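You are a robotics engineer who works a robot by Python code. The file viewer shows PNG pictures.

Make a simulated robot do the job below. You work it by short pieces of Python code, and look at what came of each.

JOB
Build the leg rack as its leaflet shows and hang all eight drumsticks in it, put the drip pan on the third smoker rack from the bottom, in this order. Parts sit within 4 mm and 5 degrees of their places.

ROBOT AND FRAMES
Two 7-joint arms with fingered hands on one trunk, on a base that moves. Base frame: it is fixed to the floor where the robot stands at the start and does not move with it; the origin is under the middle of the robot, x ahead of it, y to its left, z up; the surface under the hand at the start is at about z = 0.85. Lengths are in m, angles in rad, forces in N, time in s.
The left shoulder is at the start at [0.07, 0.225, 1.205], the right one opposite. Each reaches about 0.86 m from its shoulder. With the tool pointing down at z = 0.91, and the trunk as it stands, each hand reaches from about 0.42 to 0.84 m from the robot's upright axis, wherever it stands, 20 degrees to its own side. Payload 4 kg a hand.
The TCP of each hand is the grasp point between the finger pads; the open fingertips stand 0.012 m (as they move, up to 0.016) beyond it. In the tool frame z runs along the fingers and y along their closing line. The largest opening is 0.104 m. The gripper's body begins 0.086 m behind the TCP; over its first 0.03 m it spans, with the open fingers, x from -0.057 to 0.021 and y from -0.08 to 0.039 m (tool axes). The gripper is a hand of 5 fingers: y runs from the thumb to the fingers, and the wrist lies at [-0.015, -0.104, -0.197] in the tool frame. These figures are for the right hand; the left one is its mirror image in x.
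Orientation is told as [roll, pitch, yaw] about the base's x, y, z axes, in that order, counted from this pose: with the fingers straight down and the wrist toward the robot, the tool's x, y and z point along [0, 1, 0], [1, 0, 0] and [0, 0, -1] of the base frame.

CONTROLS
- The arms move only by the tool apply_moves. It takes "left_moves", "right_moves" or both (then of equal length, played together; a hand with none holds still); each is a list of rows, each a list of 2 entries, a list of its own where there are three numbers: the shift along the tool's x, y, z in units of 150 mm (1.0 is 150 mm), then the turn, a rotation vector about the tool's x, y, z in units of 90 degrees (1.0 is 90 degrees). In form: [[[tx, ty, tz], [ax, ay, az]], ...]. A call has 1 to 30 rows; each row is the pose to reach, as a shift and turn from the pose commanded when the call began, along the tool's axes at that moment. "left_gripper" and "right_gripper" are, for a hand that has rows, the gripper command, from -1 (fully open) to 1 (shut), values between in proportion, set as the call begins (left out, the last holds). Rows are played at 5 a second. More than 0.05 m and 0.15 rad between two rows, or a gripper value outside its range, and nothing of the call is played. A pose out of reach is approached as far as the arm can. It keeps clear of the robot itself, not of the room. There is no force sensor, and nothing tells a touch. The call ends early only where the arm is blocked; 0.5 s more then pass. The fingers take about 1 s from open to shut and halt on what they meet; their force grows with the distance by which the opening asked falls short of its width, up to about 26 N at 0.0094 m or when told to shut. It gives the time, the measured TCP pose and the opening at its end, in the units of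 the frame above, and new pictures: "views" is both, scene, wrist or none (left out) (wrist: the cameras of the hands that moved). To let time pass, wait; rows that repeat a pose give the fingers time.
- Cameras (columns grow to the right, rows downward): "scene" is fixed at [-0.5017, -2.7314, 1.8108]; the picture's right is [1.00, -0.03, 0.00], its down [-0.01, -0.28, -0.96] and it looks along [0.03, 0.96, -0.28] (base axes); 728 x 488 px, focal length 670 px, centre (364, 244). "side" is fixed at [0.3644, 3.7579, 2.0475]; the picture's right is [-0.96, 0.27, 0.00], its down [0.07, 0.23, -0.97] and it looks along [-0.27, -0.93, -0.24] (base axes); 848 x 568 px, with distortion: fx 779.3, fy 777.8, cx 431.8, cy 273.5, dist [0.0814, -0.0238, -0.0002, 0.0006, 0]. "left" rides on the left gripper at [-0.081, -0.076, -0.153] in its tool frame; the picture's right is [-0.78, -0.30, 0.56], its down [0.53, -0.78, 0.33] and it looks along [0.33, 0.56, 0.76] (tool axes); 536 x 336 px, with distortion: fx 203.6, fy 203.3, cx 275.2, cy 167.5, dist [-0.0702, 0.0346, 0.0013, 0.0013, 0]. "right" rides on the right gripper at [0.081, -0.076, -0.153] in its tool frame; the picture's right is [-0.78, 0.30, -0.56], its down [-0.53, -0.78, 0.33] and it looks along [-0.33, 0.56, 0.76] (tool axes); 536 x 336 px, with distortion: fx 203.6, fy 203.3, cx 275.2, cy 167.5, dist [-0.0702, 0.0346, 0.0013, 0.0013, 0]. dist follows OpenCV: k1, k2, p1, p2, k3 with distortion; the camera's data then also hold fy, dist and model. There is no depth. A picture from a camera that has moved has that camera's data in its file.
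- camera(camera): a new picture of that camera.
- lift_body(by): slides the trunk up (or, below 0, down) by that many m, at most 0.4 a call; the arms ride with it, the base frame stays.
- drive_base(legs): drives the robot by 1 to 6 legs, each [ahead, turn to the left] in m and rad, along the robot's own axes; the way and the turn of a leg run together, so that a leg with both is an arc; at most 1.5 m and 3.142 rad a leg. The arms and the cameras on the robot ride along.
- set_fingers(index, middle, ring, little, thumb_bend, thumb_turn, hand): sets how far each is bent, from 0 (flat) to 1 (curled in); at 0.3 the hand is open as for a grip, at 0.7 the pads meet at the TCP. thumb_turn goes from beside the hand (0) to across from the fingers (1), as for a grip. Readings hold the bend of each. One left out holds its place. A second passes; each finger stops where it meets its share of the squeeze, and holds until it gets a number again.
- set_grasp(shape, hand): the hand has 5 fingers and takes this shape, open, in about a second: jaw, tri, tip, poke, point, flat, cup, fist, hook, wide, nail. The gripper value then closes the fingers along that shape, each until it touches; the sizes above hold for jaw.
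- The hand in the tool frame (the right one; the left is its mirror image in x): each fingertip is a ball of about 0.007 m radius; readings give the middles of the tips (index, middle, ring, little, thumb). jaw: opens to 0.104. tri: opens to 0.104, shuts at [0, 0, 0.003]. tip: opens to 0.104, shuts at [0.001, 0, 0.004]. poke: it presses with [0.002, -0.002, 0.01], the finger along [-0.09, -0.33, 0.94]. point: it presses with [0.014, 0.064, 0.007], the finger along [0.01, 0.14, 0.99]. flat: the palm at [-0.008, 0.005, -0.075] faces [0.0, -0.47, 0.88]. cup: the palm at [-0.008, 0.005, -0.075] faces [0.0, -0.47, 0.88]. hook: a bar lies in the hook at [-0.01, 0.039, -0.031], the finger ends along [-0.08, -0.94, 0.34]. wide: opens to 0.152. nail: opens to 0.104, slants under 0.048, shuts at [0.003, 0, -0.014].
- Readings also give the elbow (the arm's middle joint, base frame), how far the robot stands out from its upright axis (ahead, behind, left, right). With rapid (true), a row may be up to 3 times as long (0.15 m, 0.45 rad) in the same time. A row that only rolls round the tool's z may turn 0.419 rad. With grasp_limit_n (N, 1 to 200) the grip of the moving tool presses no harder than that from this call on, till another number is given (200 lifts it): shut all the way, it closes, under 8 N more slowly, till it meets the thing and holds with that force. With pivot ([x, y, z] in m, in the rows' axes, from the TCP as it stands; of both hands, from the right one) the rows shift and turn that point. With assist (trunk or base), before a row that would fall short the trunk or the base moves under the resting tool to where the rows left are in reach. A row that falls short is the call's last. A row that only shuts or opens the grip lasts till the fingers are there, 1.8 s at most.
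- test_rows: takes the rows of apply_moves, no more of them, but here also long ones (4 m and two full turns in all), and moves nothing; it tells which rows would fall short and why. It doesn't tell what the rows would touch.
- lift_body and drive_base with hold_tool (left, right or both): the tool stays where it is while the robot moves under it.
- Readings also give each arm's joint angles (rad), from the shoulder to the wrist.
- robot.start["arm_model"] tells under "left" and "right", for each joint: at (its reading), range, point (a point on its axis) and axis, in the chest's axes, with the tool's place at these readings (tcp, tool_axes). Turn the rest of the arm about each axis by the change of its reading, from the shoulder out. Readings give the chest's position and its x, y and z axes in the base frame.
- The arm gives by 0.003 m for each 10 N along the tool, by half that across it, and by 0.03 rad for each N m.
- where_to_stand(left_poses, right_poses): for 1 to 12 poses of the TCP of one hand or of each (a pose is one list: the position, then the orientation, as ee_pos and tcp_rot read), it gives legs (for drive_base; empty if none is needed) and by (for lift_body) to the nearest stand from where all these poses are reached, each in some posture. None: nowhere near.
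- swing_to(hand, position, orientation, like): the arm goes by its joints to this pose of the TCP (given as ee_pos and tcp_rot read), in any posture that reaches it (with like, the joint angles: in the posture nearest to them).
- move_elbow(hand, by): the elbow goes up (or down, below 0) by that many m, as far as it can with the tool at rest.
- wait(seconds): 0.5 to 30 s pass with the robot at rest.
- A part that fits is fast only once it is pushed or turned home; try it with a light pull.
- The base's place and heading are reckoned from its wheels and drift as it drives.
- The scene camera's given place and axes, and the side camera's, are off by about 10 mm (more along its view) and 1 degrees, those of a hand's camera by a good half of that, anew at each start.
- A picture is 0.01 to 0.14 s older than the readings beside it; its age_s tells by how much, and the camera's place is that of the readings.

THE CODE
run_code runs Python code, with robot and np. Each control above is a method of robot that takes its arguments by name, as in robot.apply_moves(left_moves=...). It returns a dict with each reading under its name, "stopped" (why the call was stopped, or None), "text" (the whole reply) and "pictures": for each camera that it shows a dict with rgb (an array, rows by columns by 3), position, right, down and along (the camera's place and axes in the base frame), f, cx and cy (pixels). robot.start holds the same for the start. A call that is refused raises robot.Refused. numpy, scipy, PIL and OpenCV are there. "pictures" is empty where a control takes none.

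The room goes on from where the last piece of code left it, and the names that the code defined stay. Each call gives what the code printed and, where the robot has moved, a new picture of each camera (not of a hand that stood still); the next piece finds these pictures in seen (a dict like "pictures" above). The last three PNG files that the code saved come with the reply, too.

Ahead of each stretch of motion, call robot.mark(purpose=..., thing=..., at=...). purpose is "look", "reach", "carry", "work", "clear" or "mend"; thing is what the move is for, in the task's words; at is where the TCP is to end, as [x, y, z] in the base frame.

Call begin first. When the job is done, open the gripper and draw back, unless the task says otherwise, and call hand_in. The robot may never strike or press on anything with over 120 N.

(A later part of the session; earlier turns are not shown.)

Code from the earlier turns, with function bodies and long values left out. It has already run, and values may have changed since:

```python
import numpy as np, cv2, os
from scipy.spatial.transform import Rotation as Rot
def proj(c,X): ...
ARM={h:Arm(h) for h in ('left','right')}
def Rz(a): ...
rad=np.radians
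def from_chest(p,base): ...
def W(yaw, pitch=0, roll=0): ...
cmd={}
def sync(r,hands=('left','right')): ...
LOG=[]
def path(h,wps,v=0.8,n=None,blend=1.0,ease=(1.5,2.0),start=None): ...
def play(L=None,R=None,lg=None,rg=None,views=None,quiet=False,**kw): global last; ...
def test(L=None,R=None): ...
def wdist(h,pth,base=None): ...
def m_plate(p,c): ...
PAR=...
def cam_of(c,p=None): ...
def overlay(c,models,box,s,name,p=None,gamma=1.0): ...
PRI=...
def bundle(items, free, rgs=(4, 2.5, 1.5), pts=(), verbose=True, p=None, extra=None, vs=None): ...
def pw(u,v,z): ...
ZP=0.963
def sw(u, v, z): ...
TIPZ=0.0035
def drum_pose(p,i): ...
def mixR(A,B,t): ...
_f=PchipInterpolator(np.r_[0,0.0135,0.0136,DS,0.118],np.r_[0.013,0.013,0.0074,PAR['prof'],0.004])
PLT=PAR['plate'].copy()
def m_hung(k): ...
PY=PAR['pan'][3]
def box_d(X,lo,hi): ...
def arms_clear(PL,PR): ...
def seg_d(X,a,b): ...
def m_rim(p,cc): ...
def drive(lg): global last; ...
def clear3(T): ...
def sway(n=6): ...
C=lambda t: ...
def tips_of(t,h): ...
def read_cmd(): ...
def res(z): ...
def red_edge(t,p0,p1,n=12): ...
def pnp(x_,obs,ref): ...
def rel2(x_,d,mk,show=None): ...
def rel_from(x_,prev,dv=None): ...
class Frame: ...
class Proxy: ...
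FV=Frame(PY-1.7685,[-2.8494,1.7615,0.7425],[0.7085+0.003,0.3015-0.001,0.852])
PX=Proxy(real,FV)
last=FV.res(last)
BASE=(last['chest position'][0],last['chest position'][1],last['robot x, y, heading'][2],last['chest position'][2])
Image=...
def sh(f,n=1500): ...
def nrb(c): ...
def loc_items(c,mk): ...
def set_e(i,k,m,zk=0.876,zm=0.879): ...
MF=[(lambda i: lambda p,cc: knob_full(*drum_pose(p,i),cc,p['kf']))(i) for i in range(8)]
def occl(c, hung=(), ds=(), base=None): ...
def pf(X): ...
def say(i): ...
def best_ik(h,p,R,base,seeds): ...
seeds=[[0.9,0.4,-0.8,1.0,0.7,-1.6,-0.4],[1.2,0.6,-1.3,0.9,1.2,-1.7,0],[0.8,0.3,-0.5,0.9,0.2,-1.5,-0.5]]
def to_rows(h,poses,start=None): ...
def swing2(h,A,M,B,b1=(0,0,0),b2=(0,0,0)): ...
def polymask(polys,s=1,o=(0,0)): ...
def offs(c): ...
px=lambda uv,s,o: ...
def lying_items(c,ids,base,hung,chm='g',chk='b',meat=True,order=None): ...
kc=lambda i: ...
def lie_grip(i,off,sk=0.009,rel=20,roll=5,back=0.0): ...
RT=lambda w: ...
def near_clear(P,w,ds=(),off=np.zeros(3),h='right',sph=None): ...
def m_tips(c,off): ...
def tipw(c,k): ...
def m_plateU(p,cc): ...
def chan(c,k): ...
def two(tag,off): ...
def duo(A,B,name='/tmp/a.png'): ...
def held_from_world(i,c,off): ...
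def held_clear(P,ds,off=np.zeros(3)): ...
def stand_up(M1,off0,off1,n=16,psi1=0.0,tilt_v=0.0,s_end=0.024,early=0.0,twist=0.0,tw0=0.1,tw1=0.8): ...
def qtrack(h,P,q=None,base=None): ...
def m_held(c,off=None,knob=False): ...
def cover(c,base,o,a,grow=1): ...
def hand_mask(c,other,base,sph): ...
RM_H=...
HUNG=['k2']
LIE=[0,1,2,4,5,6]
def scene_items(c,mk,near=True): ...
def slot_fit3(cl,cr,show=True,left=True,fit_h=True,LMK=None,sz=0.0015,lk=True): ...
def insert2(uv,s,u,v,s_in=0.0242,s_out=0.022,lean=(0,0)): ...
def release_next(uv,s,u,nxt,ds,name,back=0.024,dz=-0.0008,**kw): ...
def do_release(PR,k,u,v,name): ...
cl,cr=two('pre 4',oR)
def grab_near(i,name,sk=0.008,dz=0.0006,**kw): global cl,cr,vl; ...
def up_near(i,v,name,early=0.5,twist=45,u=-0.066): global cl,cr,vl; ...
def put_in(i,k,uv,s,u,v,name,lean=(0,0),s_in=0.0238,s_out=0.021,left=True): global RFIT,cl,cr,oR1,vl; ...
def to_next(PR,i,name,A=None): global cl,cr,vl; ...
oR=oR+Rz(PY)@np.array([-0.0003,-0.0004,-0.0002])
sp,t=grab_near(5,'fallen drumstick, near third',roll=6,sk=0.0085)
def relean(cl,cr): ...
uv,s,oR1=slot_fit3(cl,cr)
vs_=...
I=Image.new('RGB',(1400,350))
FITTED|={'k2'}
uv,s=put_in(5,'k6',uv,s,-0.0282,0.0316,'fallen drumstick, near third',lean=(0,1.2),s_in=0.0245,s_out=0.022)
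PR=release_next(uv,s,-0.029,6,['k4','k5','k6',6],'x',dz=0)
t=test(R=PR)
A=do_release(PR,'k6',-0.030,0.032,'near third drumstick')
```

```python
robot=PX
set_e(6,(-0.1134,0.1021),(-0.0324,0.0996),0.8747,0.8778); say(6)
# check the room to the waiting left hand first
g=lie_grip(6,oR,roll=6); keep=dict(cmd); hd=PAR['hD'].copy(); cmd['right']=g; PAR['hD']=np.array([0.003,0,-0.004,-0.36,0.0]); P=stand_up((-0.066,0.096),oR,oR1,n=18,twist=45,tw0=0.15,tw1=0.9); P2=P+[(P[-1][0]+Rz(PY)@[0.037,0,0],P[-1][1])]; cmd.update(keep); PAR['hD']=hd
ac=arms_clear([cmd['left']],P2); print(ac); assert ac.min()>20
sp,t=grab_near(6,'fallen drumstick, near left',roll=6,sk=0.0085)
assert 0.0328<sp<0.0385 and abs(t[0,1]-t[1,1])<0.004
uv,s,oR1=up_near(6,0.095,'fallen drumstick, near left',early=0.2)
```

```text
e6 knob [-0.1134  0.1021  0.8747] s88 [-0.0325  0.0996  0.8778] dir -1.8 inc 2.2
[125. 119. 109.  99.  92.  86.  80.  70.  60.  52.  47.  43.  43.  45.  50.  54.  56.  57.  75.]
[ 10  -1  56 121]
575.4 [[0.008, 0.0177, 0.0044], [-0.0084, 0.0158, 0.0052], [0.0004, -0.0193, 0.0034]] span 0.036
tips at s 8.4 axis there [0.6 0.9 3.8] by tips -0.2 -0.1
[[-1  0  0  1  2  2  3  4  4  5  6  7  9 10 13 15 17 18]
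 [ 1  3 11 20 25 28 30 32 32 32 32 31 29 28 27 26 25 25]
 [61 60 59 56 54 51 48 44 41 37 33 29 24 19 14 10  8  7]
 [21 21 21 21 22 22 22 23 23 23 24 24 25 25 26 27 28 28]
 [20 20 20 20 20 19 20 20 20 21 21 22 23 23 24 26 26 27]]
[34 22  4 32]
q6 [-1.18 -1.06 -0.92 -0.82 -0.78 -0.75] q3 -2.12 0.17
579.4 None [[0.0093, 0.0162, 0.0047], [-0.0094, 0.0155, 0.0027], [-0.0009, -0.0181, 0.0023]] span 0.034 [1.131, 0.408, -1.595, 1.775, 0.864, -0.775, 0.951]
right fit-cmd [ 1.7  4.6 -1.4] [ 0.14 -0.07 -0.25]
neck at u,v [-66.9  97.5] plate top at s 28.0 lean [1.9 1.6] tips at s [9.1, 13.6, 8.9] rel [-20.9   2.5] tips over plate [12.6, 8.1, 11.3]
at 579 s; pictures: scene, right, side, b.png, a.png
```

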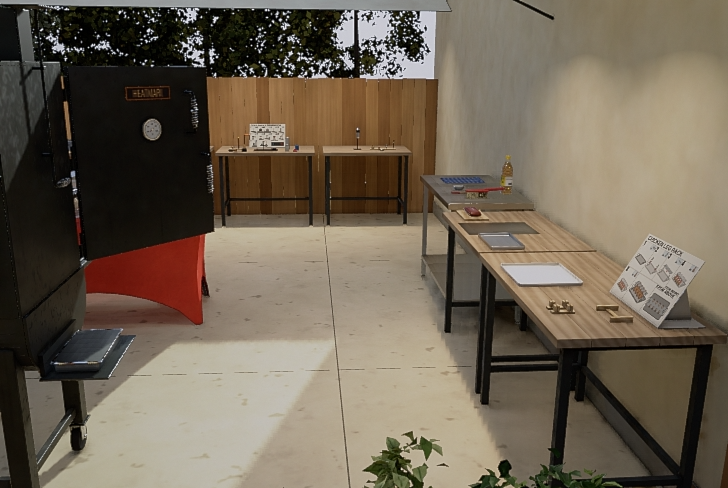

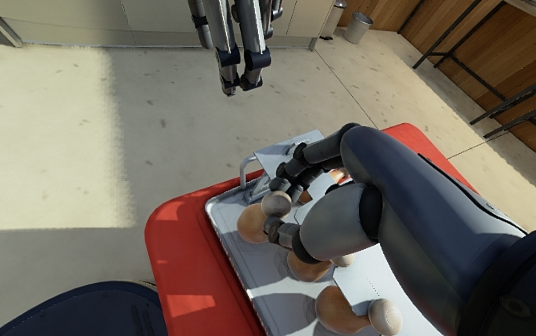

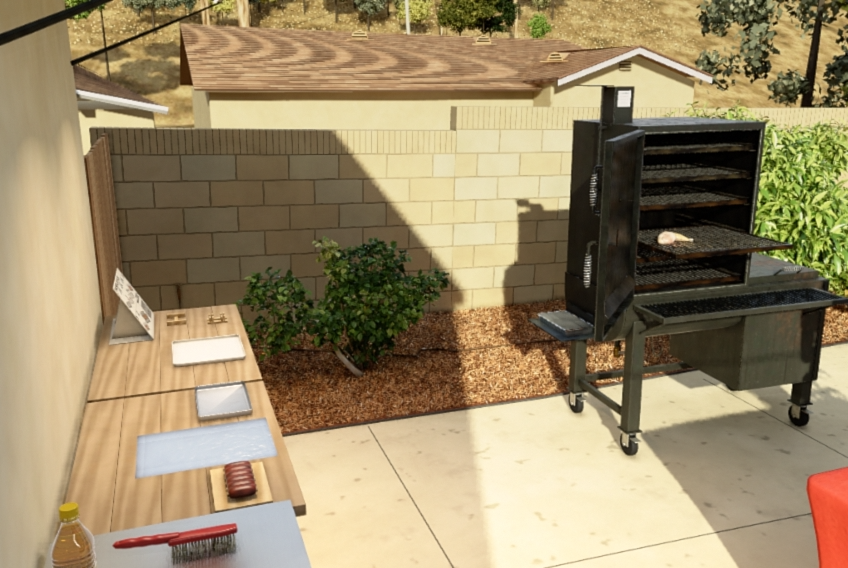

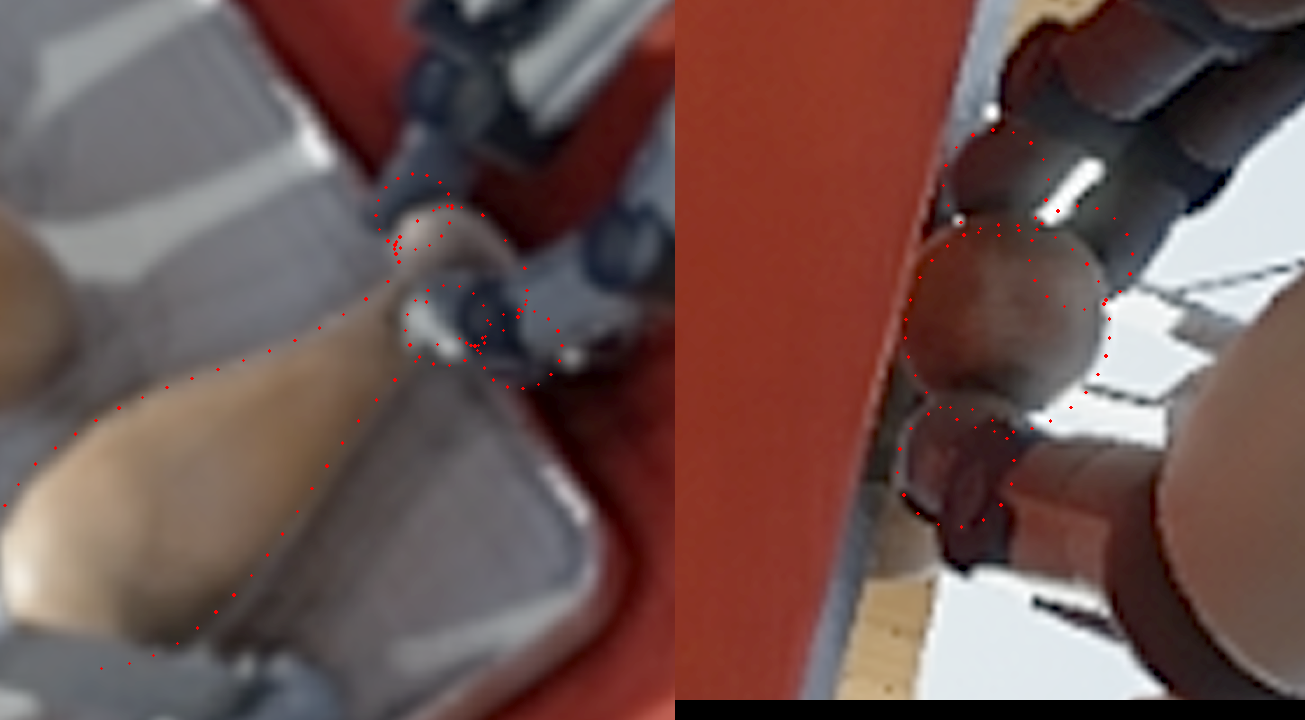

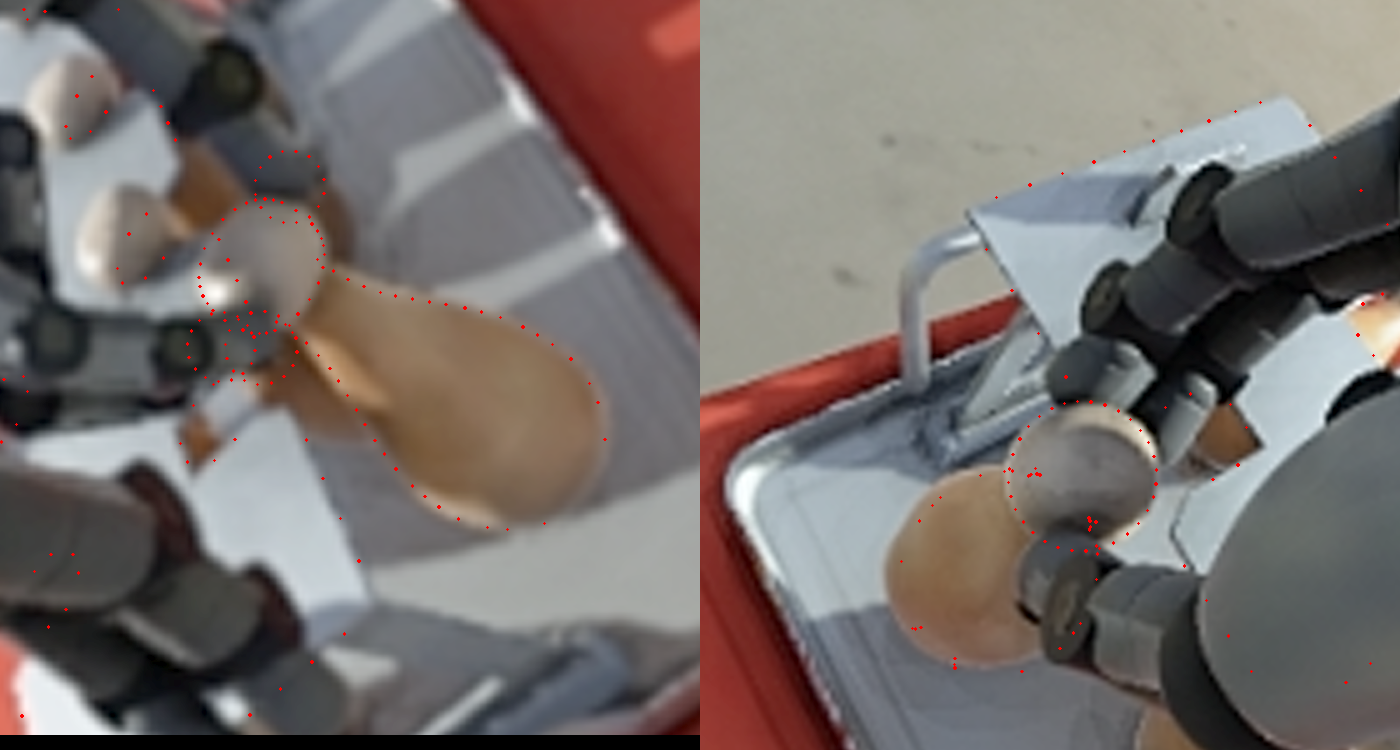

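```python
robot=PX
uv,s=put_in(6,'k7',uv,s,-0.0282,0.0959,'fallen drumstick, near left',s_in=0.025,s_out=0.023)
p,R=cmd['right']; rel=(p+Rz(PLT[3])@[np.clip(-0.029-uv[0],-0.0015,0.0015),0,0],R)
A=do_release([rel]*3,'k7',-0.030,0.096,'near left drumstick')
vl='v%d'%cl['id']; cl,cr=two('rel 6',oR1)
duo(A,overlay(cl,[m_plate]+[m_hung(k) for k in HUNG],(205,55,335,175),6,None,gamma=0.7))
print(last['right_joint angles'],last['left_joint angles'],last['chest position'])
```

```text
580.8 None [[0.0093, 0.0162, 0.0047], [-0.0094, 0.0155, 0.0027], [0.0007, -0.0185, 0.003]] span 0.0344
right fit-cmd [ 1.   4.8 -3.1] [-0.01 -0.17 -0.26]
neck at u,v [-28.9  95.9] plate top at s 21.3 lean [0.3 0. ] tips at s [9.1, 13.6, 9.0] rel [-20.9   2.5] tips over plate [5.3, 0.9, 5.3]
k7 [-31.3  96.4   0. ]
[1.173, 0.354, -1.599, 1.599, 1.052, -0.744, 0.782] [1.587, 1.175, -1.986, 1.868, 2.042, -0.71, -1.265] [0.1939, 0.2581, 1.3418]
at 583 s; pictures: scene, right, side, a.png
```

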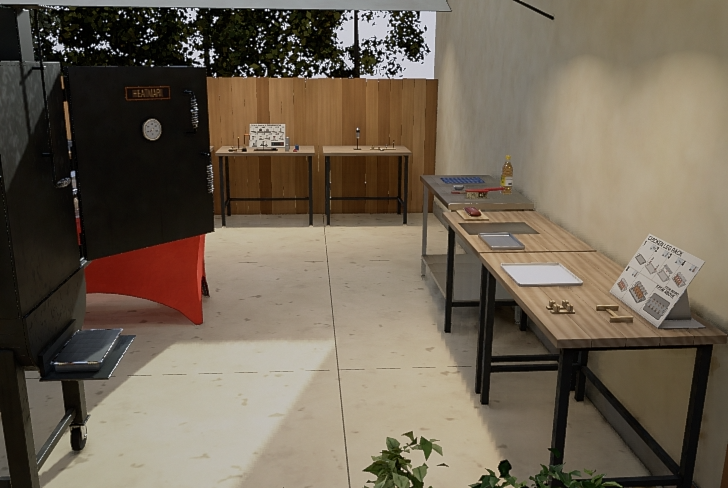

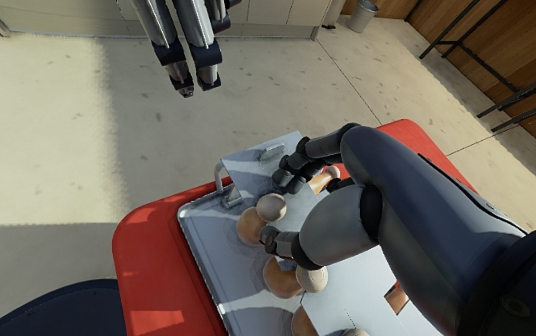

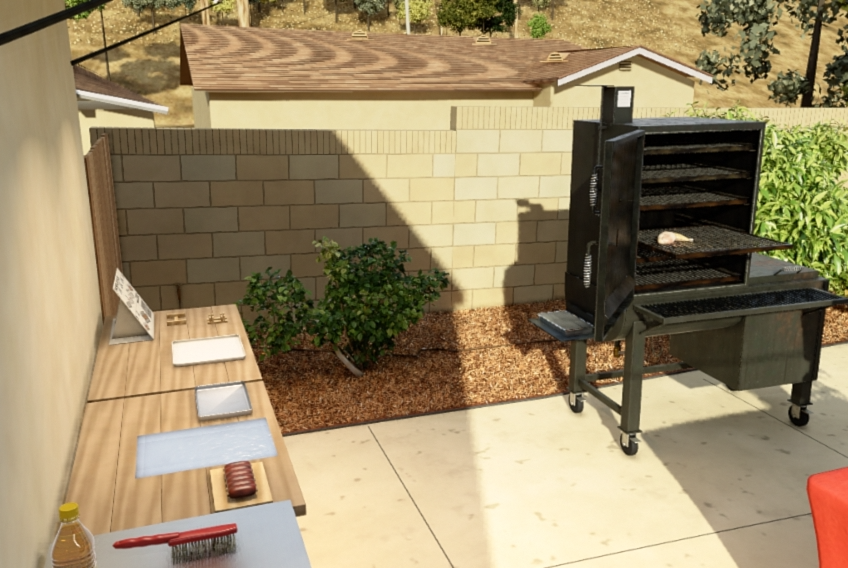

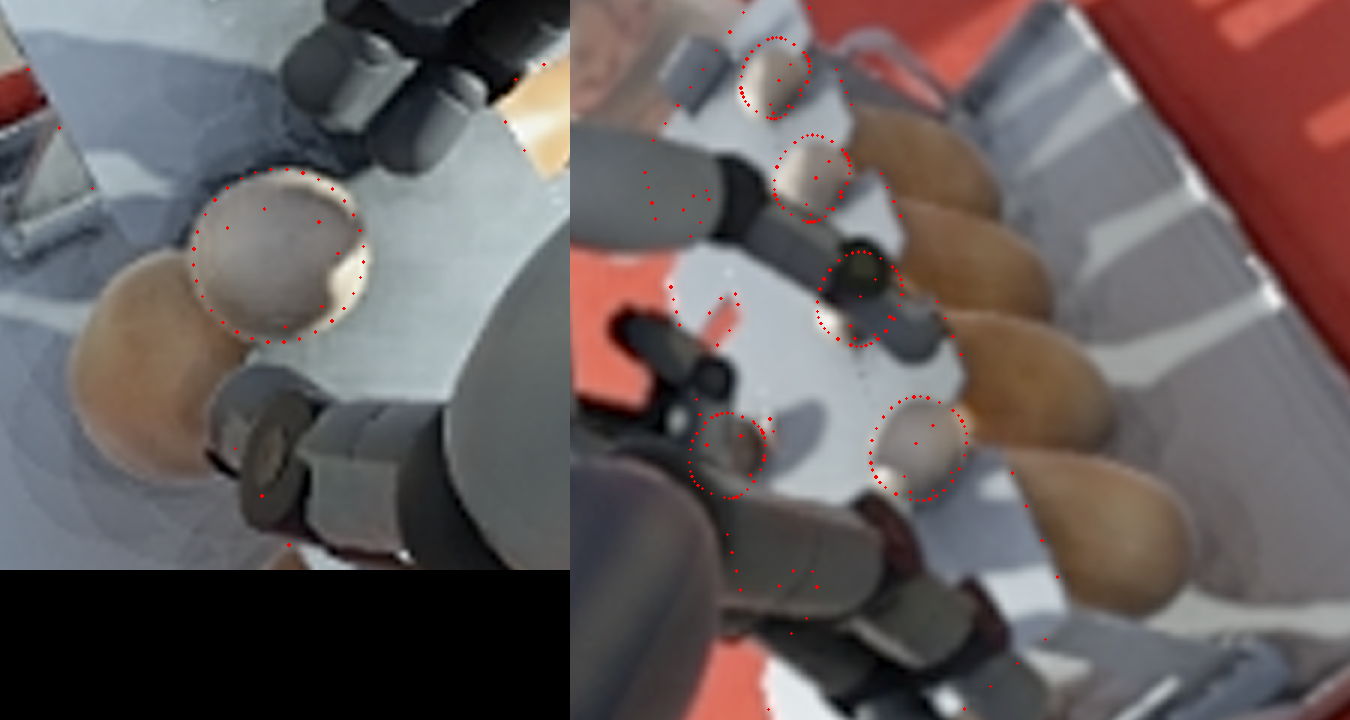

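```python
robot=PX
FITTED|={'k4','k5','k6','k7'}
def LS(w):  # in right-hand coordinates (near_clear mirrors them)
    S=[((0.009,w,0.004),0.007),((-0.009,w,0.004),0.007),((0,-w,0.003),0.0075),((0.009,w+0.009,-0.018),0.009),((-0.009,w+0.009,-0.018),0.009),((0,-w-0.008,-0.018),0.01),((0.01,w+0.013,-0.04),0.011),((-0.009,w+0.013,-0.04),0.011),((0.003,-w-0.012,-0.04),0.013)]
    S+=[((0.005,-0.05,-0.06),0.018),((0.005,-0.055,-0.08),0.019),((-0.045,0.03,-0.045),0.013),((-0.046,0.025,-0.075),0.013),((-0.037,-0.009,-0.062),0.009),((0.012,0.04,-0.06),0.012)]
    S+=[((x,y,z),0.015) for x in (0.009,-0.043) for y,z in ((0.025,-0.08),(0.0,-0.095),(-0.025,-0.105),(-0.05,-0.1),(-0.065,-0.105),(-0.07,-0.125))]
    S+=[((-0.015,-0.05,-0.13),0.04),((0.081,-0.076,-0.153),0.028),((0.045,-0.08,-0.16),0.028),((-0.015,-0.104,-0.197),0.048)]
    return S
def far_pick(i,yaw,beta,s=0.085,off=np.zeros(3),dv=0.0,dz=-0.001):
    o,a=drum_pose(PAR,i); R=Rz(PY+rad(yaw))@W(-90,-beta); m=o+s*a+[0,0,dz]
    return (m-R@[0,0,TIPZ]+R[:,1]*-dv-off,R)
k2s=PAR['k2'].copy(); PAR['k2'][0]=0.029
for i,yaws in ((2,(-12,-6,0)),(1,(0,10,20)),(0,(-5,0,8))):
    for yaw in yaws:
        for be in (18,24,30):
            g=far_pick(i,yaw,be); cz=near_clear([g],0,[j for j in (0,1,2) if j!=i]+HUNG,h='left',sph=LS(0.037))[0]; own=near_clear([g],0,[i],h='left',sph=LS(0.037))[0,3]
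            s_=''
            for dz in (-0.12,-0.17,-0.22):
                base=(BASE[0],BASE[1],BASE[2],BASE[3]+dz); q,e=best_ik('left',*g,base,[[1.3,0.6,-1.5,0.9,1.3,-1.5,-0.5]]+seeds); s_+=' | w %.3f e %.3f q4 %.2f q6 %.2f'%(wdist('left',[g],base)[0],e,q[3],q[5])
            print(i,yaw,be,'plate',cz[2],'others',cz[3],'own',own,s_)
PAR['k2']=k2s
```

```text
2 -12 18 plate -1 others 5 own 6  | w 0.616 e 0.000 q4 0.69 q6 -1.60 | w 0.605 e 0.000 q4 0.80 q6 -1.65 | w 0.598 e 0.000 q4 0.87 q6 -1.70
2 -12 24 plate 6 others 5 own 6  | w 0.636 e 0.000 q4 0.37 q6 -1.72 | w 0.625 e 0.000 q4 0.58 q6 -1.92 | w 0.617 e 0.000 q4 0.67 q6 -1.80
2 -12 30 plate 6 others 6 own 6  | w 0.656 e 0.015 q4 0.46 q6 -1.81 | w 0.644 e 0.003 q4 0.17 q6 -1.88 | w 0.636 e 0.000 q4 0.37 q6 -1.92
2 -6 18 plate 2 others 6 own 6  | w 0.606 e 0.000 q4 0.79 q6 -1.53 | w 0.595 e 0.000 q4 0.89 q6 -1.58 | w 0.588 e 0.000 q4 0.95 q6 -1.63
2 -6 24 plate 2 others 6 own 6  | w 0.627 e 0.000 q4 0.55 q6 -1.64 | w 0.615 e 0.000 q4 0.70 q6 -1.68 | w 0.608 e 0.000 q4 0.77 q6 -1.73
2 -6 30 plate 2 others 7 own 6  | w 0.647 e 0.006 q4 0.06 q6 -1.80 | w 0.635 e 0.000 q4 0.40 q6 -1.80 | w 0.627 e 0.000 q4 0.55 q6 -1.98
2 0 18 plate -2 others 7 own 7  | w 0.596 e 0.000 q4 0.88 q6 -1.46 | w 0.584 e 0.000 q4 0.97 q6 -1.50 | w 0.577 e 0.000 q4 1.03 q6 -1.56
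2 0 24 plate -2 others 9 own 7  | w 0.616 e 0.000 q4 0.68 q6 -1.56 | w 0.605 e 0.000 q4 0.80 q6 -1.60 | w 0.597 e 0.000 q4 0.87 q6 -1.65
2 0 30 plate -2 others 10 own 7  | w 0.637 e 0.000 q4 0.36 q6 -1.69 | w 0.625 e 0.000 q4 0.58 q6 -1.71 | w 0.616 e 0.000 q4 0.68 q6 -1.75
1 0 18 plate 14 others 2 own 1  | w 0.620 e 0.000 q4 0.64 q6 -1.40 | w 0.609 e 0.000 q4 0.77 q6 -1.44 | w 0.601 e 0.000 q4 0.83 q6 -1.49
1 0 24 plate 22 others 2 own 1  | w 0.640 e 0.000 q4 0.25 q6 -1.64 | w 0.628 e 0.000 q4 0.52 q6 -1.54 | w 0.621 e 0.000 q4 0.63 q6 -1.58
1 0 30 plate 29 others 2 own 1  | w 0.660 e 0.025 q4 0.06 q6 -1.62 | w 0.648 e 0.007 q4 0.06 q6 -1.69 | w 0.640 e 0.000 q4 0.26 q6 -1.70
1 10 18 plate 5 others -4 own 3  | w 0.599 e 0.000 q4 0.85 q6 -1.27 | w 0.588 e 0.000 q4 0.95 q6 -1.31 | w 0.580 e 0.000 q4 1.00 q6 -1.37
1 10 24 plate 13 others -4 own 3  | w 0.618 e 0.000 q4 0.66 q6 -1.36 | w 0.607 e 0.000 q4 0.78 q6 -1.40 | w 0.599 e 0.000 q4 0.86 q6 -1.45
1 10 30 plate 22 others -4 own 3  | w 0.638 e 0.000 q4 0.33 q6 -1.48 | w 0.625 e 0.000 q4 0.57 q6 -1.49 | w 0.617 e 0.000 q4 0.68 q6 -1.53
1 20 18 plate -5 others -10 own 5  | w 0.578 e 0.000 q4 1.02 q6 -1.14 | w 0.566 e 0.000 q4 1.10 q6 -1.19 | w 0.558 e 0.000 q4 1.15 q6 -1.25
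1 20 24 plate 3 others -8 own 5  | w 0.596 e 0.000 q4 0.88 q6 -1.22 | w 0.583 e 0.000 q4 0.98 q6 -1.27 | w 0.575 e 0.000 q4 1.04 q6 -1.32
1 20 30 plate 11 others -7 own 5  | w 0.614 e 0.000 q4 0.71 q6 -1.31 | w 0.601 e 0.000 q4 0.84 q6 -1.34 | w 0.592 e 0.000 q4 0.91 q6 -1.38
0 -5 18 plate -8 others 9 own 5  | w 0.646 e 0.004 q4 0.06 q6 -1.44 | w 0.635 e 0.000 q4 0.40 q6 -1.46 | w 0.628 e 0.000 q4 0.52 q6 -1.66
0 -5 24 plate -6 others 10 own 5  | w 0.666 e 0.024 q4 0.46 q6 -1.49 | w 0.655 e 0.013 q4 0.46 q6 -1.72 | w 0.648 e 0.027 q4 0.24 q6 -1.68
0 -5 30 plate -4 others 10 own 5  | w 0.685 e 0.047 q4 0.10 q6 -1.57 | w 0.674 e 0.031 q4 0.46 q6 -1.61 | w 0.666 e 0.024 q4 0.46 q6 -1.66
0 0 18 plate -4 others 8 own 6  | w 0.635 e 0.000 q4 0.39 q6 -1.35 | w 0.625 e 0.000 q4 0.58 q6 -1.39 | w 0.618 e 0.000 q4 0.67 q6 -1.44
0 0 24 plate -2 others 8 own 6  | w 0.655 e 0.014 q4 0.47 q6 -1.61 | w 0.644 e 0.002 q4 0.12 q6 -1.51 | w 0.636 e 0.000 q4 0.37 q6 -1.54
0 0 30 plate 0 others 8 own 6  | w 0.674 e 0.038 q4 0.10 q6 -1.52 | w 0.663 e 0.021 q4 0.46 q6 -1.56 | w 0.655 e 0.012 q4 0.46 q6 -1.79
0 8 18 plate -2 others 7 own 6  | w 0.618 e 0.000 q4 0.66 q6 -1.24 | w 0.607 e 0.000 q4 0.78 q6 -1.29 | w 0.600 e 0.000 q4 0.84 q6 -1.34
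0 8 24 plate 1 others 6 own 6  | w 0.637 e 0.000 q4 0.35 q6 -1.34 | w 0.625 e 0.000 q4 0.57 q6 -1.37 | w 0.618 e 0.000 q4 0.66 q6 -1.42
0 8 30 plate 2 others 6 own 6  | w 0.655 e 0.015 q4 0.46 q6 -1.41 | w 0.643 e 0.002 q4 0.12 q6 -1.49 | w 0.635 e 0.000 q4 0.40 q6 -1.51
at 583 s; pictures: none, as the robot has not moved
```

```python
robot=PX
for f in (sync,read_cmd,drive): sh(f,900)
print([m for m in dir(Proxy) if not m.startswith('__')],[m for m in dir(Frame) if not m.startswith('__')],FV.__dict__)
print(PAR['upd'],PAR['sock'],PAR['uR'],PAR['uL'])
c=[c for c in LOG if c.get('tag')=='near 0'][0]
def m_box(p,cc):
    P=[]
    for v in (-0.149,):
        for u in (-0.047,0.047): P+=[pw(u,v,z) for z in np.arange(0.86,0.961,0.005)]
    return [np.array(P)]
c2=LOG[195] if LOG[195]['h']=='right' else LOG[196]
c3=[c for c in LOG if c.get('tag')=='up 5' and c['h']=='right'][0]
def m_box2(p,cc): return [np.array([pw(u,0.148,z) for u in (-0.047,0.047) for z in np.arange(0.86,0.961,0.005)]+[pw(u,0.142,0.87) for u in np.arange(-0.047,0.048,0.00587)])]
duo(overlay(c,[m_box],(200,240,350,336),5,None,gamma=0.7),overlay(c3,[m_box2],(205,90,305,190),7,None,gamma=0.8))
```

```text
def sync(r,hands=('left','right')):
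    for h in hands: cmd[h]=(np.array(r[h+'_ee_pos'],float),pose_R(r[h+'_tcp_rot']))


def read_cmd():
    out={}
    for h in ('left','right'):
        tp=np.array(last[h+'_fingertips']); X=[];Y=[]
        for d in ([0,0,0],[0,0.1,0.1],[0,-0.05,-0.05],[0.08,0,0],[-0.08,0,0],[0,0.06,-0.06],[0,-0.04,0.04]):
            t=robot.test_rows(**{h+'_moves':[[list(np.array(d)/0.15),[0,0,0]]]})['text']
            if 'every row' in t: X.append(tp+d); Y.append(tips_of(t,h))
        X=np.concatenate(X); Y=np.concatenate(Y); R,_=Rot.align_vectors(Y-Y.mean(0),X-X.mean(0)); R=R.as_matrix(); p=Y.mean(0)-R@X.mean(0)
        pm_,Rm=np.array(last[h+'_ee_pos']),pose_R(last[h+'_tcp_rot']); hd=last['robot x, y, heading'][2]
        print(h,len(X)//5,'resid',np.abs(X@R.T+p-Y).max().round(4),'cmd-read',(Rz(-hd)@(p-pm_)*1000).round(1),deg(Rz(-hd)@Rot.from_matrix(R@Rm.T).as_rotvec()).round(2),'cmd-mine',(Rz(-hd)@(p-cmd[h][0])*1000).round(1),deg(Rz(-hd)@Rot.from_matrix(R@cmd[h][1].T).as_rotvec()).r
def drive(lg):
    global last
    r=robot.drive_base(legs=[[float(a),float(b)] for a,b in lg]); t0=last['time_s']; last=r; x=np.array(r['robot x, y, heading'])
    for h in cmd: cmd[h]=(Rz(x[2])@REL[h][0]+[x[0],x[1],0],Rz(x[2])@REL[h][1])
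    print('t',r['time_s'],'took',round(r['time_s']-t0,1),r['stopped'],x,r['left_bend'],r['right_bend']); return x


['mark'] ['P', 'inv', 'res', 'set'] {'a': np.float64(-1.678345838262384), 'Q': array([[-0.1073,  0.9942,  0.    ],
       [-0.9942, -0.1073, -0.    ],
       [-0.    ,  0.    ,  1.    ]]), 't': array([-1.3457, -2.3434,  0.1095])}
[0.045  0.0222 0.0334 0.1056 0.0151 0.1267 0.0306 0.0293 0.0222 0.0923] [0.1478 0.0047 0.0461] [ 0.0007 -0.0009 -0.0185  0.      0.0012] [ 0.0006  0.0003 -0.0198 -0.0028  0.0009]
at 583 s; pictures: a.png
```

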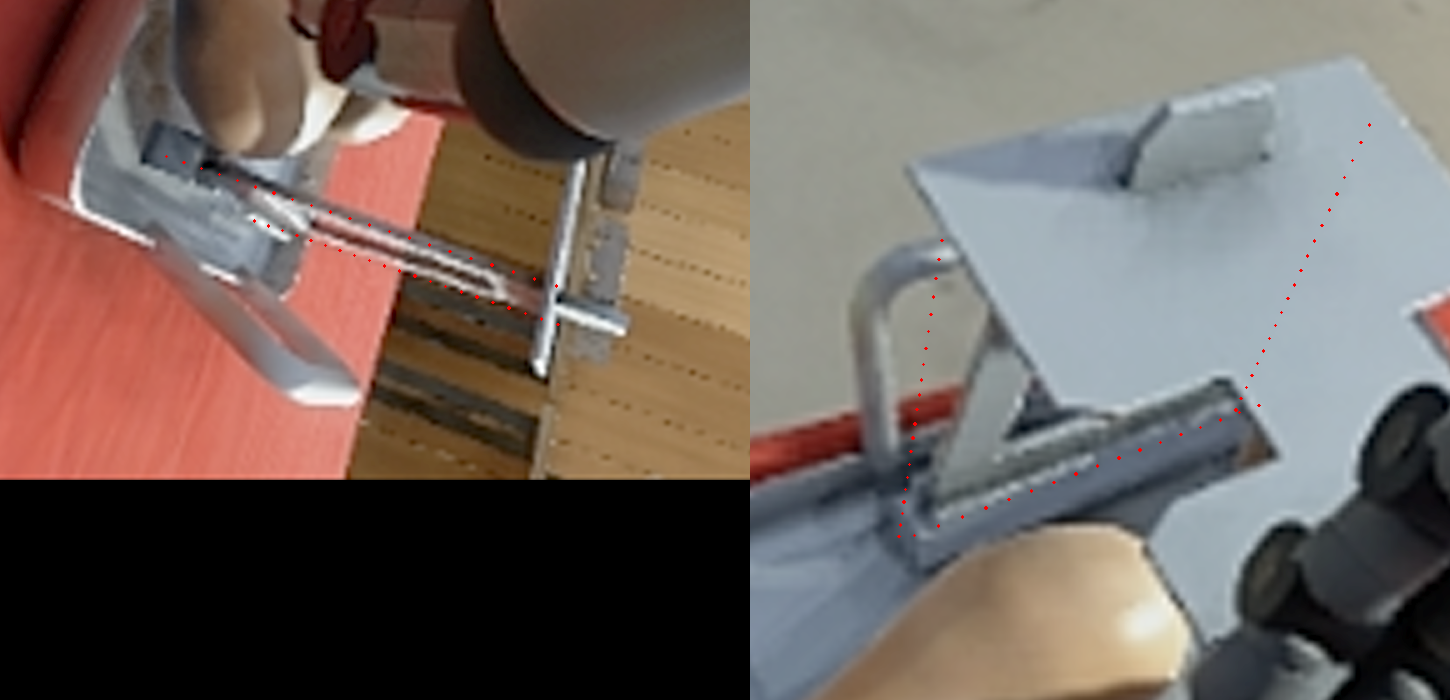

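```python
robot=PX
def rack_d(L):
    A=np.c_[np.abs(L[:,0]),np.abs(L[:,1]+0.0008),L[:,2]]
    return np.minimum.reduce([box_d(A-[0.0018*0,0,0],(0,0,0.96),(0.052,0.166,0.9635)),box_d(A,(0,0.1415,0.85),(0.05,0.154,0.872)),box_d(A,(0,0.145,0.85),(0.046,0.151,0.89)),box_d(A,(0,0.145,0.85),(0.042,0.151,0.92)),box_d(A,(0,0.145,0.85),(0.038,0.151,0.96)),box_d(A,(0,0.145,0.96),(0.018,0.151,0.982)),seg_d(A,(0,0.1847,0.91),(0.04,0.1847,0.91))-0.004,seg_d(A,(0.043,0.1835,0.906),(0.043,0.17,0.866))-0.004])
def drum_d(X,ds):
    dd=np.ones(len(X)); ss=np.arange(0.001,0.1181,0.001); rs=np.nan_to_num(_f(ss))
    for i in ds:
        o,a=i if isinstance(i,tuple) else drum_pose(PAR,i) if not isinstance(i,str) else (sw(PAR[i][0],PAR[i][1],ZP+0.0136),np.array([0,0,-1.]))
        s=(X-o)@a; rr=np.linalg.norm(X-o-s[:,None]*a,axis=1); dd=np.minimum(dd,np.hypot(s[:,None]-ss,np.maximum(0,rr[:,None]-rs)).min(1))
    return dd
def pan_d(L):
    A=np.c_[np.abs(L[:,:2]),L[:,2]]; return np.minimum.reduce([box_d(A,(0.102,0,0.85),(0.112,0.171,0.867)),box_d(A,(0,0.164,0.85),(0.112,0.171,0.867)),L[:,2]-0.8545])
def hclear(P,h,sph,ds,off=np.zeros(3)):
    x=np.array([s_[0] for s_ in sph])*([1,1,1] if h=='right' else [-1,1,1]); r=np.array([s_[1] for s_ in sph]); out=[]
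    for p,R in P:
        X=p+off+x@R.T; L=pf(X); out.append([(d-r).min() for d in (pan_d(L),rack_d(L),drum_d(X,ds))])
    return (np.array(out)*1000).round(0).astype(int)
def surf(o,a):
    ss=np.arange(0.001,0.1181,0.003); rr=np.nan_to_num(_f(ss)); ang=np.arange(14)*np.pi/7; e1=np.cross(a,[0.1,1,0.2]); e1/=np.linalg.norm(e1); e2=np.cross(a,e1)
    return ((o+ss[:,None]*a)[:,None,:]+rr[:,None,None]*(np.cos(ang)[:,None]*e1+np.sin(ang)[:,None]*e2)).reshape(-1,3)
def dclear(P,oa,ds,off=np.zeros(3)):
    Y0=surf(*oa); out=[]
    for p,R in P:
        X=p+off+Y0@R.T; L=pf(X); out.append([pan_d(L).min(),rack_d(L).min(),drum_d(X,ds).min()])
    return (np.array(out)*1000).round(0).astype(int)
def dense2(P,start):
    out=[]
    for A,B in zip([start]+P[:-1],P): out+=[((A[0]+B[0])/2,mixR(A[1],B[1],0.5)),B]
    return out
def in_tool(i,g,off):
    o,a=drum_pose(PAR,i); return g[1].T@(o-g[0]-off),g[1].T@a
def ho_left(oa,Rg,K,off,az=0):
    # left pose that stands the held drumstick upright with its knob (s=0.0095) at K
    o,a=oa; R=Rz(PY+rad(az))@W(-90,90-np.degrees(np.arcsin(a[2]))); aw=R@a; ax=np.cross(aw,[0,0,-1.]); R=Rot.from_rotvec(ax/np.linalg.norm(ax)*np.arcsin(np.linalg.norm(ax))).as_matrix()@R if np.linalg.norm(ax)>1e-9 else R
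    return (K-R@(o+0.0095*a)-off,R)
def lift_left(g,oa,H,off,dv1=0.0,start=None):
    o,a=oa; m=o+0.085*a; M0=pf(g[0]+off+g[1]@m); M1=pf(H[0]+off+H[1]@m); wps=[]
    for u,fv,z,f in ((M0[0]+0.012,0.0,M0[2]+0.016,0.05),(0.082,0.1,0.925,0.16),(0.097,0.3,0.965,0.32),(0.098,0.65,1.01,0.6)):
        R=mixR(g[1],H[1],f); wps.append((pw(u,M0[1]+(M1[1]-M0[1])*fv+dv1*(1-fv),z)-R@m-off,R))
    return path('left',wps+[H],v=0.8,ease=(4,3),start=start or g,blend=0.8)
def fore(h,Q,base):
    a=ARM[h]; out=[]
    for q in Q:
        Ps=a.fk(q,True)[2]; E=from_chest(Ps[3],base); Wr=from_chest(Ps[5],base); X=np.array([E*(1-t)+Wr*t for t in np.linspace(0,1,12)]); out.append((np.minimum(rack_d(pf(X)),box_d(pf(X),(-0.045,-0.11,0.96),(0.045,0.11,0.978))).min()-0.045))
    return (np.array(out)*1000).round(0)
hd=BASE[2]; B2=(BASE[0]+0.04*np.cos(hd),BASE[1]+0.04*np.sin(hd),hd,BASE[3]-0.11)
k2s=PAR['k2'].copy(); PAR['k2'][0]=0.029
PK={2:(-8,22,0.082,0.0),1:(0,18,0.084,-0.003),0:(6,22,0.081,0.0)}; VH={2:0.075,1:-0.015,0:-0.06}; VS_={2:0.096,1:-0.032,0:-0.096}
qL=np.array(last['left_joint angles']); qR=np.array(last['right_joint angles']); prev=cmd['left']; z3=np.zeros(3); hung=list(HUNG); lie=[0,1,2]
for i in (2,1,0):
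    yaw,be,s_,dv=PK[i]; g=far_pick(i,yaw,be,s_,dv=dv); oa=in_tool(i,g,z3); lie.remove(i); K=pw(0.085,VH[i],1.118); H=ho_left(oa,g[1],K,z3)
    hov=(g[0]-0.05*g[1][:,2],g[1]); P1=path('left',[(hov[0]+[0,0,0.06],hov[1]),hov,g],start=prev); P2=lift_left(g,oa,H,z3)
    Q,E,EL=qtrack('left',P1+P2,qL,B2); qL=Q[-1]; n1=len(P1)
    print('--',i,'pick',hclear(P1[-5:],'left',LS(0.037),lie+hung).min(0),'own',hclear([g],'left',LS(0.037),[i])[0,2],'lift',len(P2),hclear(P2,'left',LS(0.03),lie+hung).min(0),dclear(dense2(P2,g),oa,lie+hung)[3:].min(0),'w',wdist('left',P1+P2,B2).max().round(3),'e',E.max().round(3),'q pick',Q[n1-1].round(2),'q6min',Q[:,5].min().round(2),'fore',fore('left',Q,B2).min(),'q HO',Q[-1].round(2),EL[-1].round(2))
    prev=H
    for pit in (3,15):
        RK=Rz(PY)@W(55,pit); Pq=[(K+[0,0,0.04],RK),(K,RK),(pw(0.085,VS_[i],1.0),RK),(pw(0.03,VS_[i],0.977),RK)]; Pq=path('right',Pq,start=cmd['right']); Q,E,EL=qtrack('right',Pq,qR,B2); print('  right',pit,'w',wdist('right',Pq,B2).max().round(3),'e',E.max().round(3),'q6',Q[:,5].min().round(2),Q[:,5].max().round(2),Q[-1].round(2))
PAR['k2']=k2s
```

```text
-- 2 pick [12  1  7] own 6 lift 17 [15  5 15] [12 10 35] w 0.593 e 0.0 q pick [ 1.41  0.39 -1.91  0.93  2.46 -1.31 -1.3 ] q6min -1.4 fore 98.0 q HO [ 1.55  0.84 -1.87  2.2   0.05 -0.72  0.09] [0.5  0.74 1.22]
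  right 3 w 0.487 e 0.0 q6 -1.12 -0.94 [ 1.43  0.3  -1.6   1.73  1.04 -0.96  0.59]
  right 15 w 0.451 e 0.0 q6 -1.07 -0.93 [ 1.41  0.31 -1.64  1.86  0.7  -0.99  0.75]
-- 1 pick [11 11  3] own 1 lift 18 [14 10  7] [ 9 11 10] w 0.586 e 0.0 q pick [ 1.41  0.21 -1.9   0.96  2.43 -1.04 -1.06] q6min -1.13 fore 74.0 q HO [ 2.1   0.08 -2.35  2.03  0.46 -0.89  0.23] [0.57 0.53 1.39]
  right 3 w 0.456 e 0.0 q6 -1.13 -0.91 [ 1.39  0.67 -1.54  1.93  1.13 -0.91  0.37]
  right 15 w 0.419 e 0.0 q6 -1.04 -0.85 [ 1.35  0.71 -1.58  2.06  0.78 -0.89  0.54]
-- 0 pick [11  6 50] own 6 lift 17 [14  8 48] [11 10 35] w 0.606 e 0.042 q pick [ 1.4   0.02 -1.93  0.8   2.51 -1.   -0.93] q6min -1.09 fore 67.0 q HO [ 2.09  0.08 -2.55  2.01  2.84  0.89 -1.89] [0.58 0.53 1.38]
  right 3 w 0.449 e 0.0 q6 -1.14 -0.88 [ 1.36  0.85 -1.51  1.97  1.24 -0.88  0.2 ]
  right 15 w 0.41 e 0.0 q6 -1.03 -0.78 [ 1.33  0.91 -1.55  2.11  0.88 -0.8   0.37]
at 583 s; pictures: none, as the robot has not moved
```

```python
robot=PX
oK=Rz(PY)@np.array([-0.001,0.0045,-0.0025]); RP=Rz(PY)@W(15,0)
def nudge_pose(u,v,zt=0.0095,R=RP,off=None,y=0.002):
    return (sw(u,v,ZP+zt)-R@[0,y,0.004]-(oK if off is None else off),R)
p,R=cmd['right']; N=nudge_pose(PAR['k2'][0],PAR['k2'][1],0.0105)
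PR=path('right',[(p+[0,0,0.028],R),(N[0]+[0,0,0.03],N[1]),N],v=0.75,ease=(2,2.5),blend=0.7)
print(len(PR),hclear(PR,'right',RT(0.026),HUNG,oK).T, arms_clear([cmd['left']],PR).min())
t=test(R=PR); assert 'every row' in t,t
robot.mark(purpose='mend',thing='drumstick that walked outward',at=list(map(float,N[0])))
r=play(R=PR,quiet=True); print(r['time_s'],r['stopped'],r['right_fingertips'])
vl='v%d'%cl['id']; cl,cr=two('nudge k2',oK)
bundle(scene_items(cr,RM_H),['v%d'%cr['id']],rgs=(3,2,1.5),verbose=True,vs=np.array([.003]*3+[.006]*3)); oK=offs(cr)
duo(overlay(cr,[m_plate,m_rim]+[m_hung(k) for k in HUNG]+[MF[i] for i in LIE],(140,70,380,310),3.5,None,gamma=0.8),overlay(cl,[m_plate,m_tips(cr,oK)]+[m_hung(k) for k in HUNG],(190,70,290,170),7,None,gamma=0.7))
```

```text
8 [[117 135 137 139 138 130 113 106]
 [  8  26  28  30  31  27  11   4]
 [  8  23  25  23  19  16   7   6]] 77.0
584.7 None [[0.0086, 0.0251, 0.0038], [-0.009, 0.0254, 0.0036], [-0.0259, -0.0066, -0.0554], [-0.0366, -0.0092, -0.0611], [-0.0006, -0.0274, 0.0032]]
{232: (274, 0.36)} []
v232 [ 0.0003  0.0023 -0.0001 -0.0002 -0.0054 -0.0108] sd [0.3 0.3 0.1 1.3 1.2 1. ]
right fit-cmd [-2.1  2.3 -2.7] [ 0.23 -0.32 -0.56]
at 585 s; pictures: scene, right, side, a.png
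```

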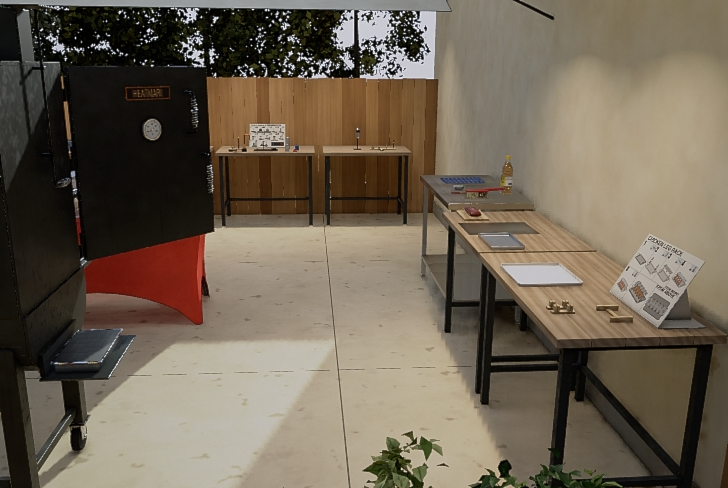

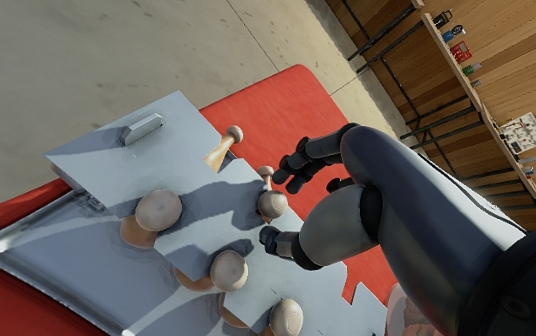

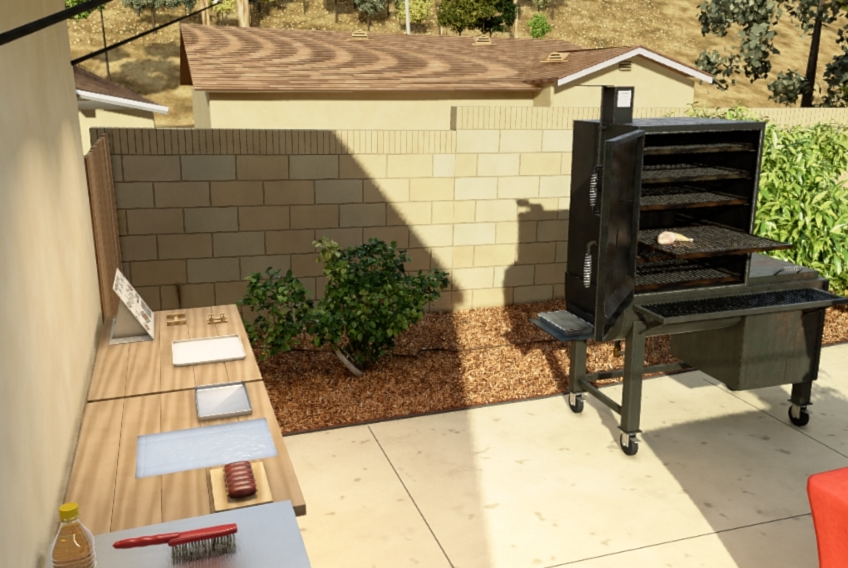

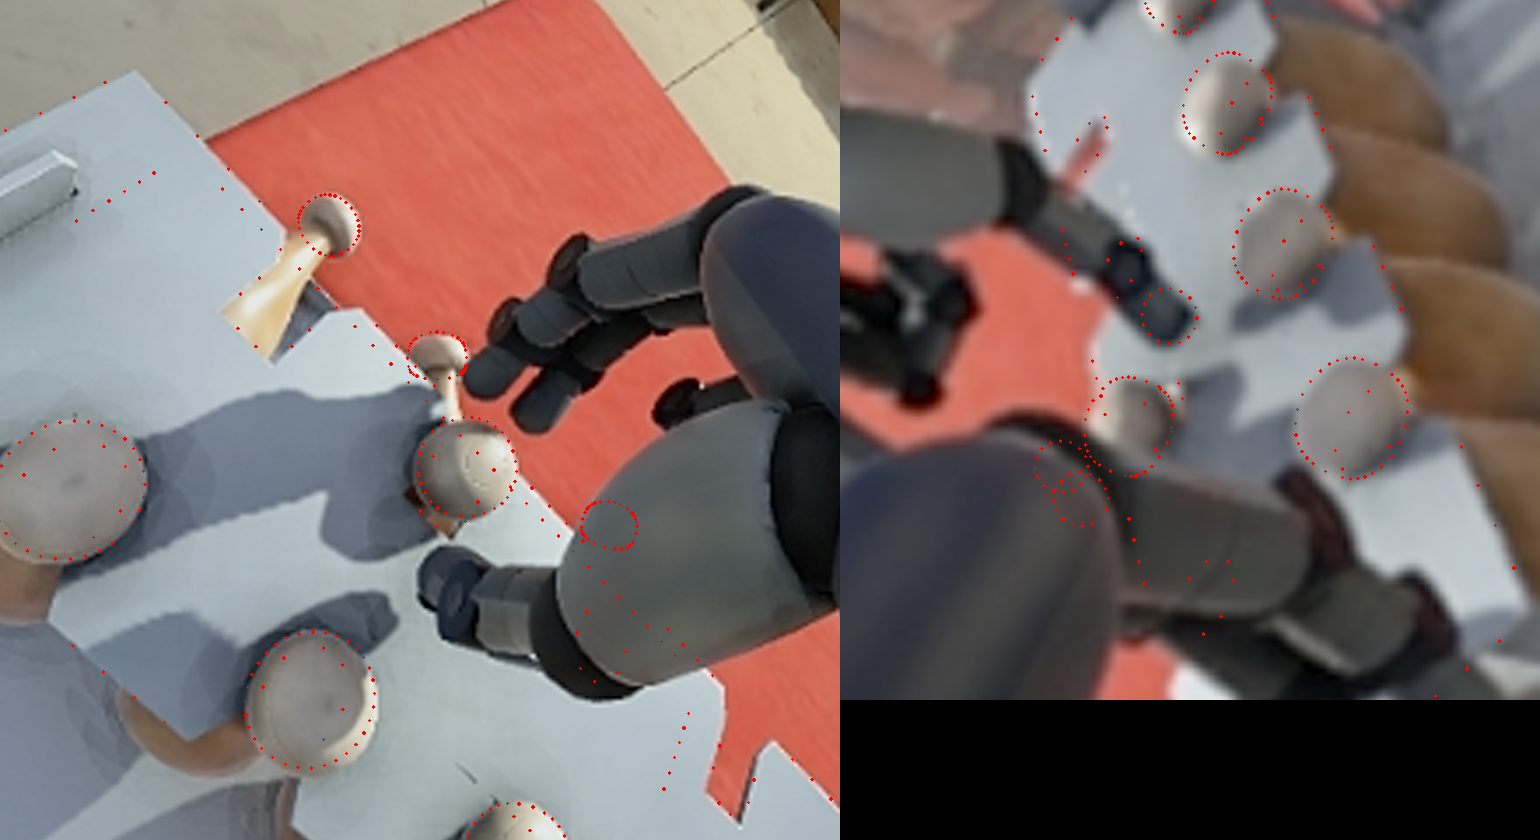

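```python
robot=PX
def nudge_end(c,off,u,v,sg=1,zt=0.009,dv=0.0):
    p,R=c['cmd']; T=c['tips'][:2]; p=p.copy(); p[2]+=ZP+zt-(p+off+R@T.mean(0))[2]; p=p+Rz(PLT[3])@[0,dv,0]
    for d in np.arange(0,0.03,0.0001):
        q=p-sg*Rz(PLT[3])@[d,0,0]; X=q+off+T@R.T; ds=np.linalg.norm((X-sw(u,v,0))[:,:2],axis=1)
        if ds.min()<0.0193: break
    print('push',round(d*1000,1),ds.round(4)); return (q,R)
N2=nudge_end(cr,oK,0.0288,0.0328,dv=0.004); PR=path('right',[N2],n=4,ease=(1,2.5)); print(hclear(PR,'right',RT(0.026),['k4','k5','k6','k7'],oK).T)
robot.mark(purpose='mend',thing='drumstick that walked outward',at=list(map(float,N2[0])))
r=play(R=PR,quiet=True); print(r['time_s'],r['stopped'],r['right_fingertips'])
vl='v%d'%cl['id']; cl,cr=two('nudged k2',oK); FITTED.discard('k2')
bundle(scene_items(cr,RM_H),['v%d'%cr['id']],rgs=(3,2,1.5),verbose=False,vs=np.array([.003]*3+[.006]*3)); oK=offs(cr)
PAR['k2'][:]=0.029,0.033,0; PRI['k2']=(PAR['k2'].copy(),np.array([0.01,0.01,0.0001]))
bundle([(cr,m_hung('k2'),'gr','any',2,0.8,RM_H)],['k2'],rgs=(3,2,1.5),verbose=False); print(PAR['k2']); FITTED.add('k2')
overlay(cr,[m_plate]+[m_hung(k) for k in HUNG]+[MF[i] for i in LIE],(200,140,330,300),6,'/tmp/a.png',gamma=0.8)
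```

```text
push 11.7 [0.0221 0.0193]
[[107 108 109 109]
 [  3   2   1   1]
 [ 14  11   8   7]]
585.8 None [[0.0086, 0.0251, 0.0038], [-0.009, 0.0254, 0.0036], [-0.0259, -0.0066, -0.0554], [-0.0366, -0.0092, -0.0611], [-0.0006, -0.0274, 0.0032]]
right fit-cmd [-1.2  2.8 -1.7] [ 0.29  0.06 -0.43]
[ 0.0301  0.0346 -0.    ]
at 586 s; pictures: scene, right, side, a.png
```

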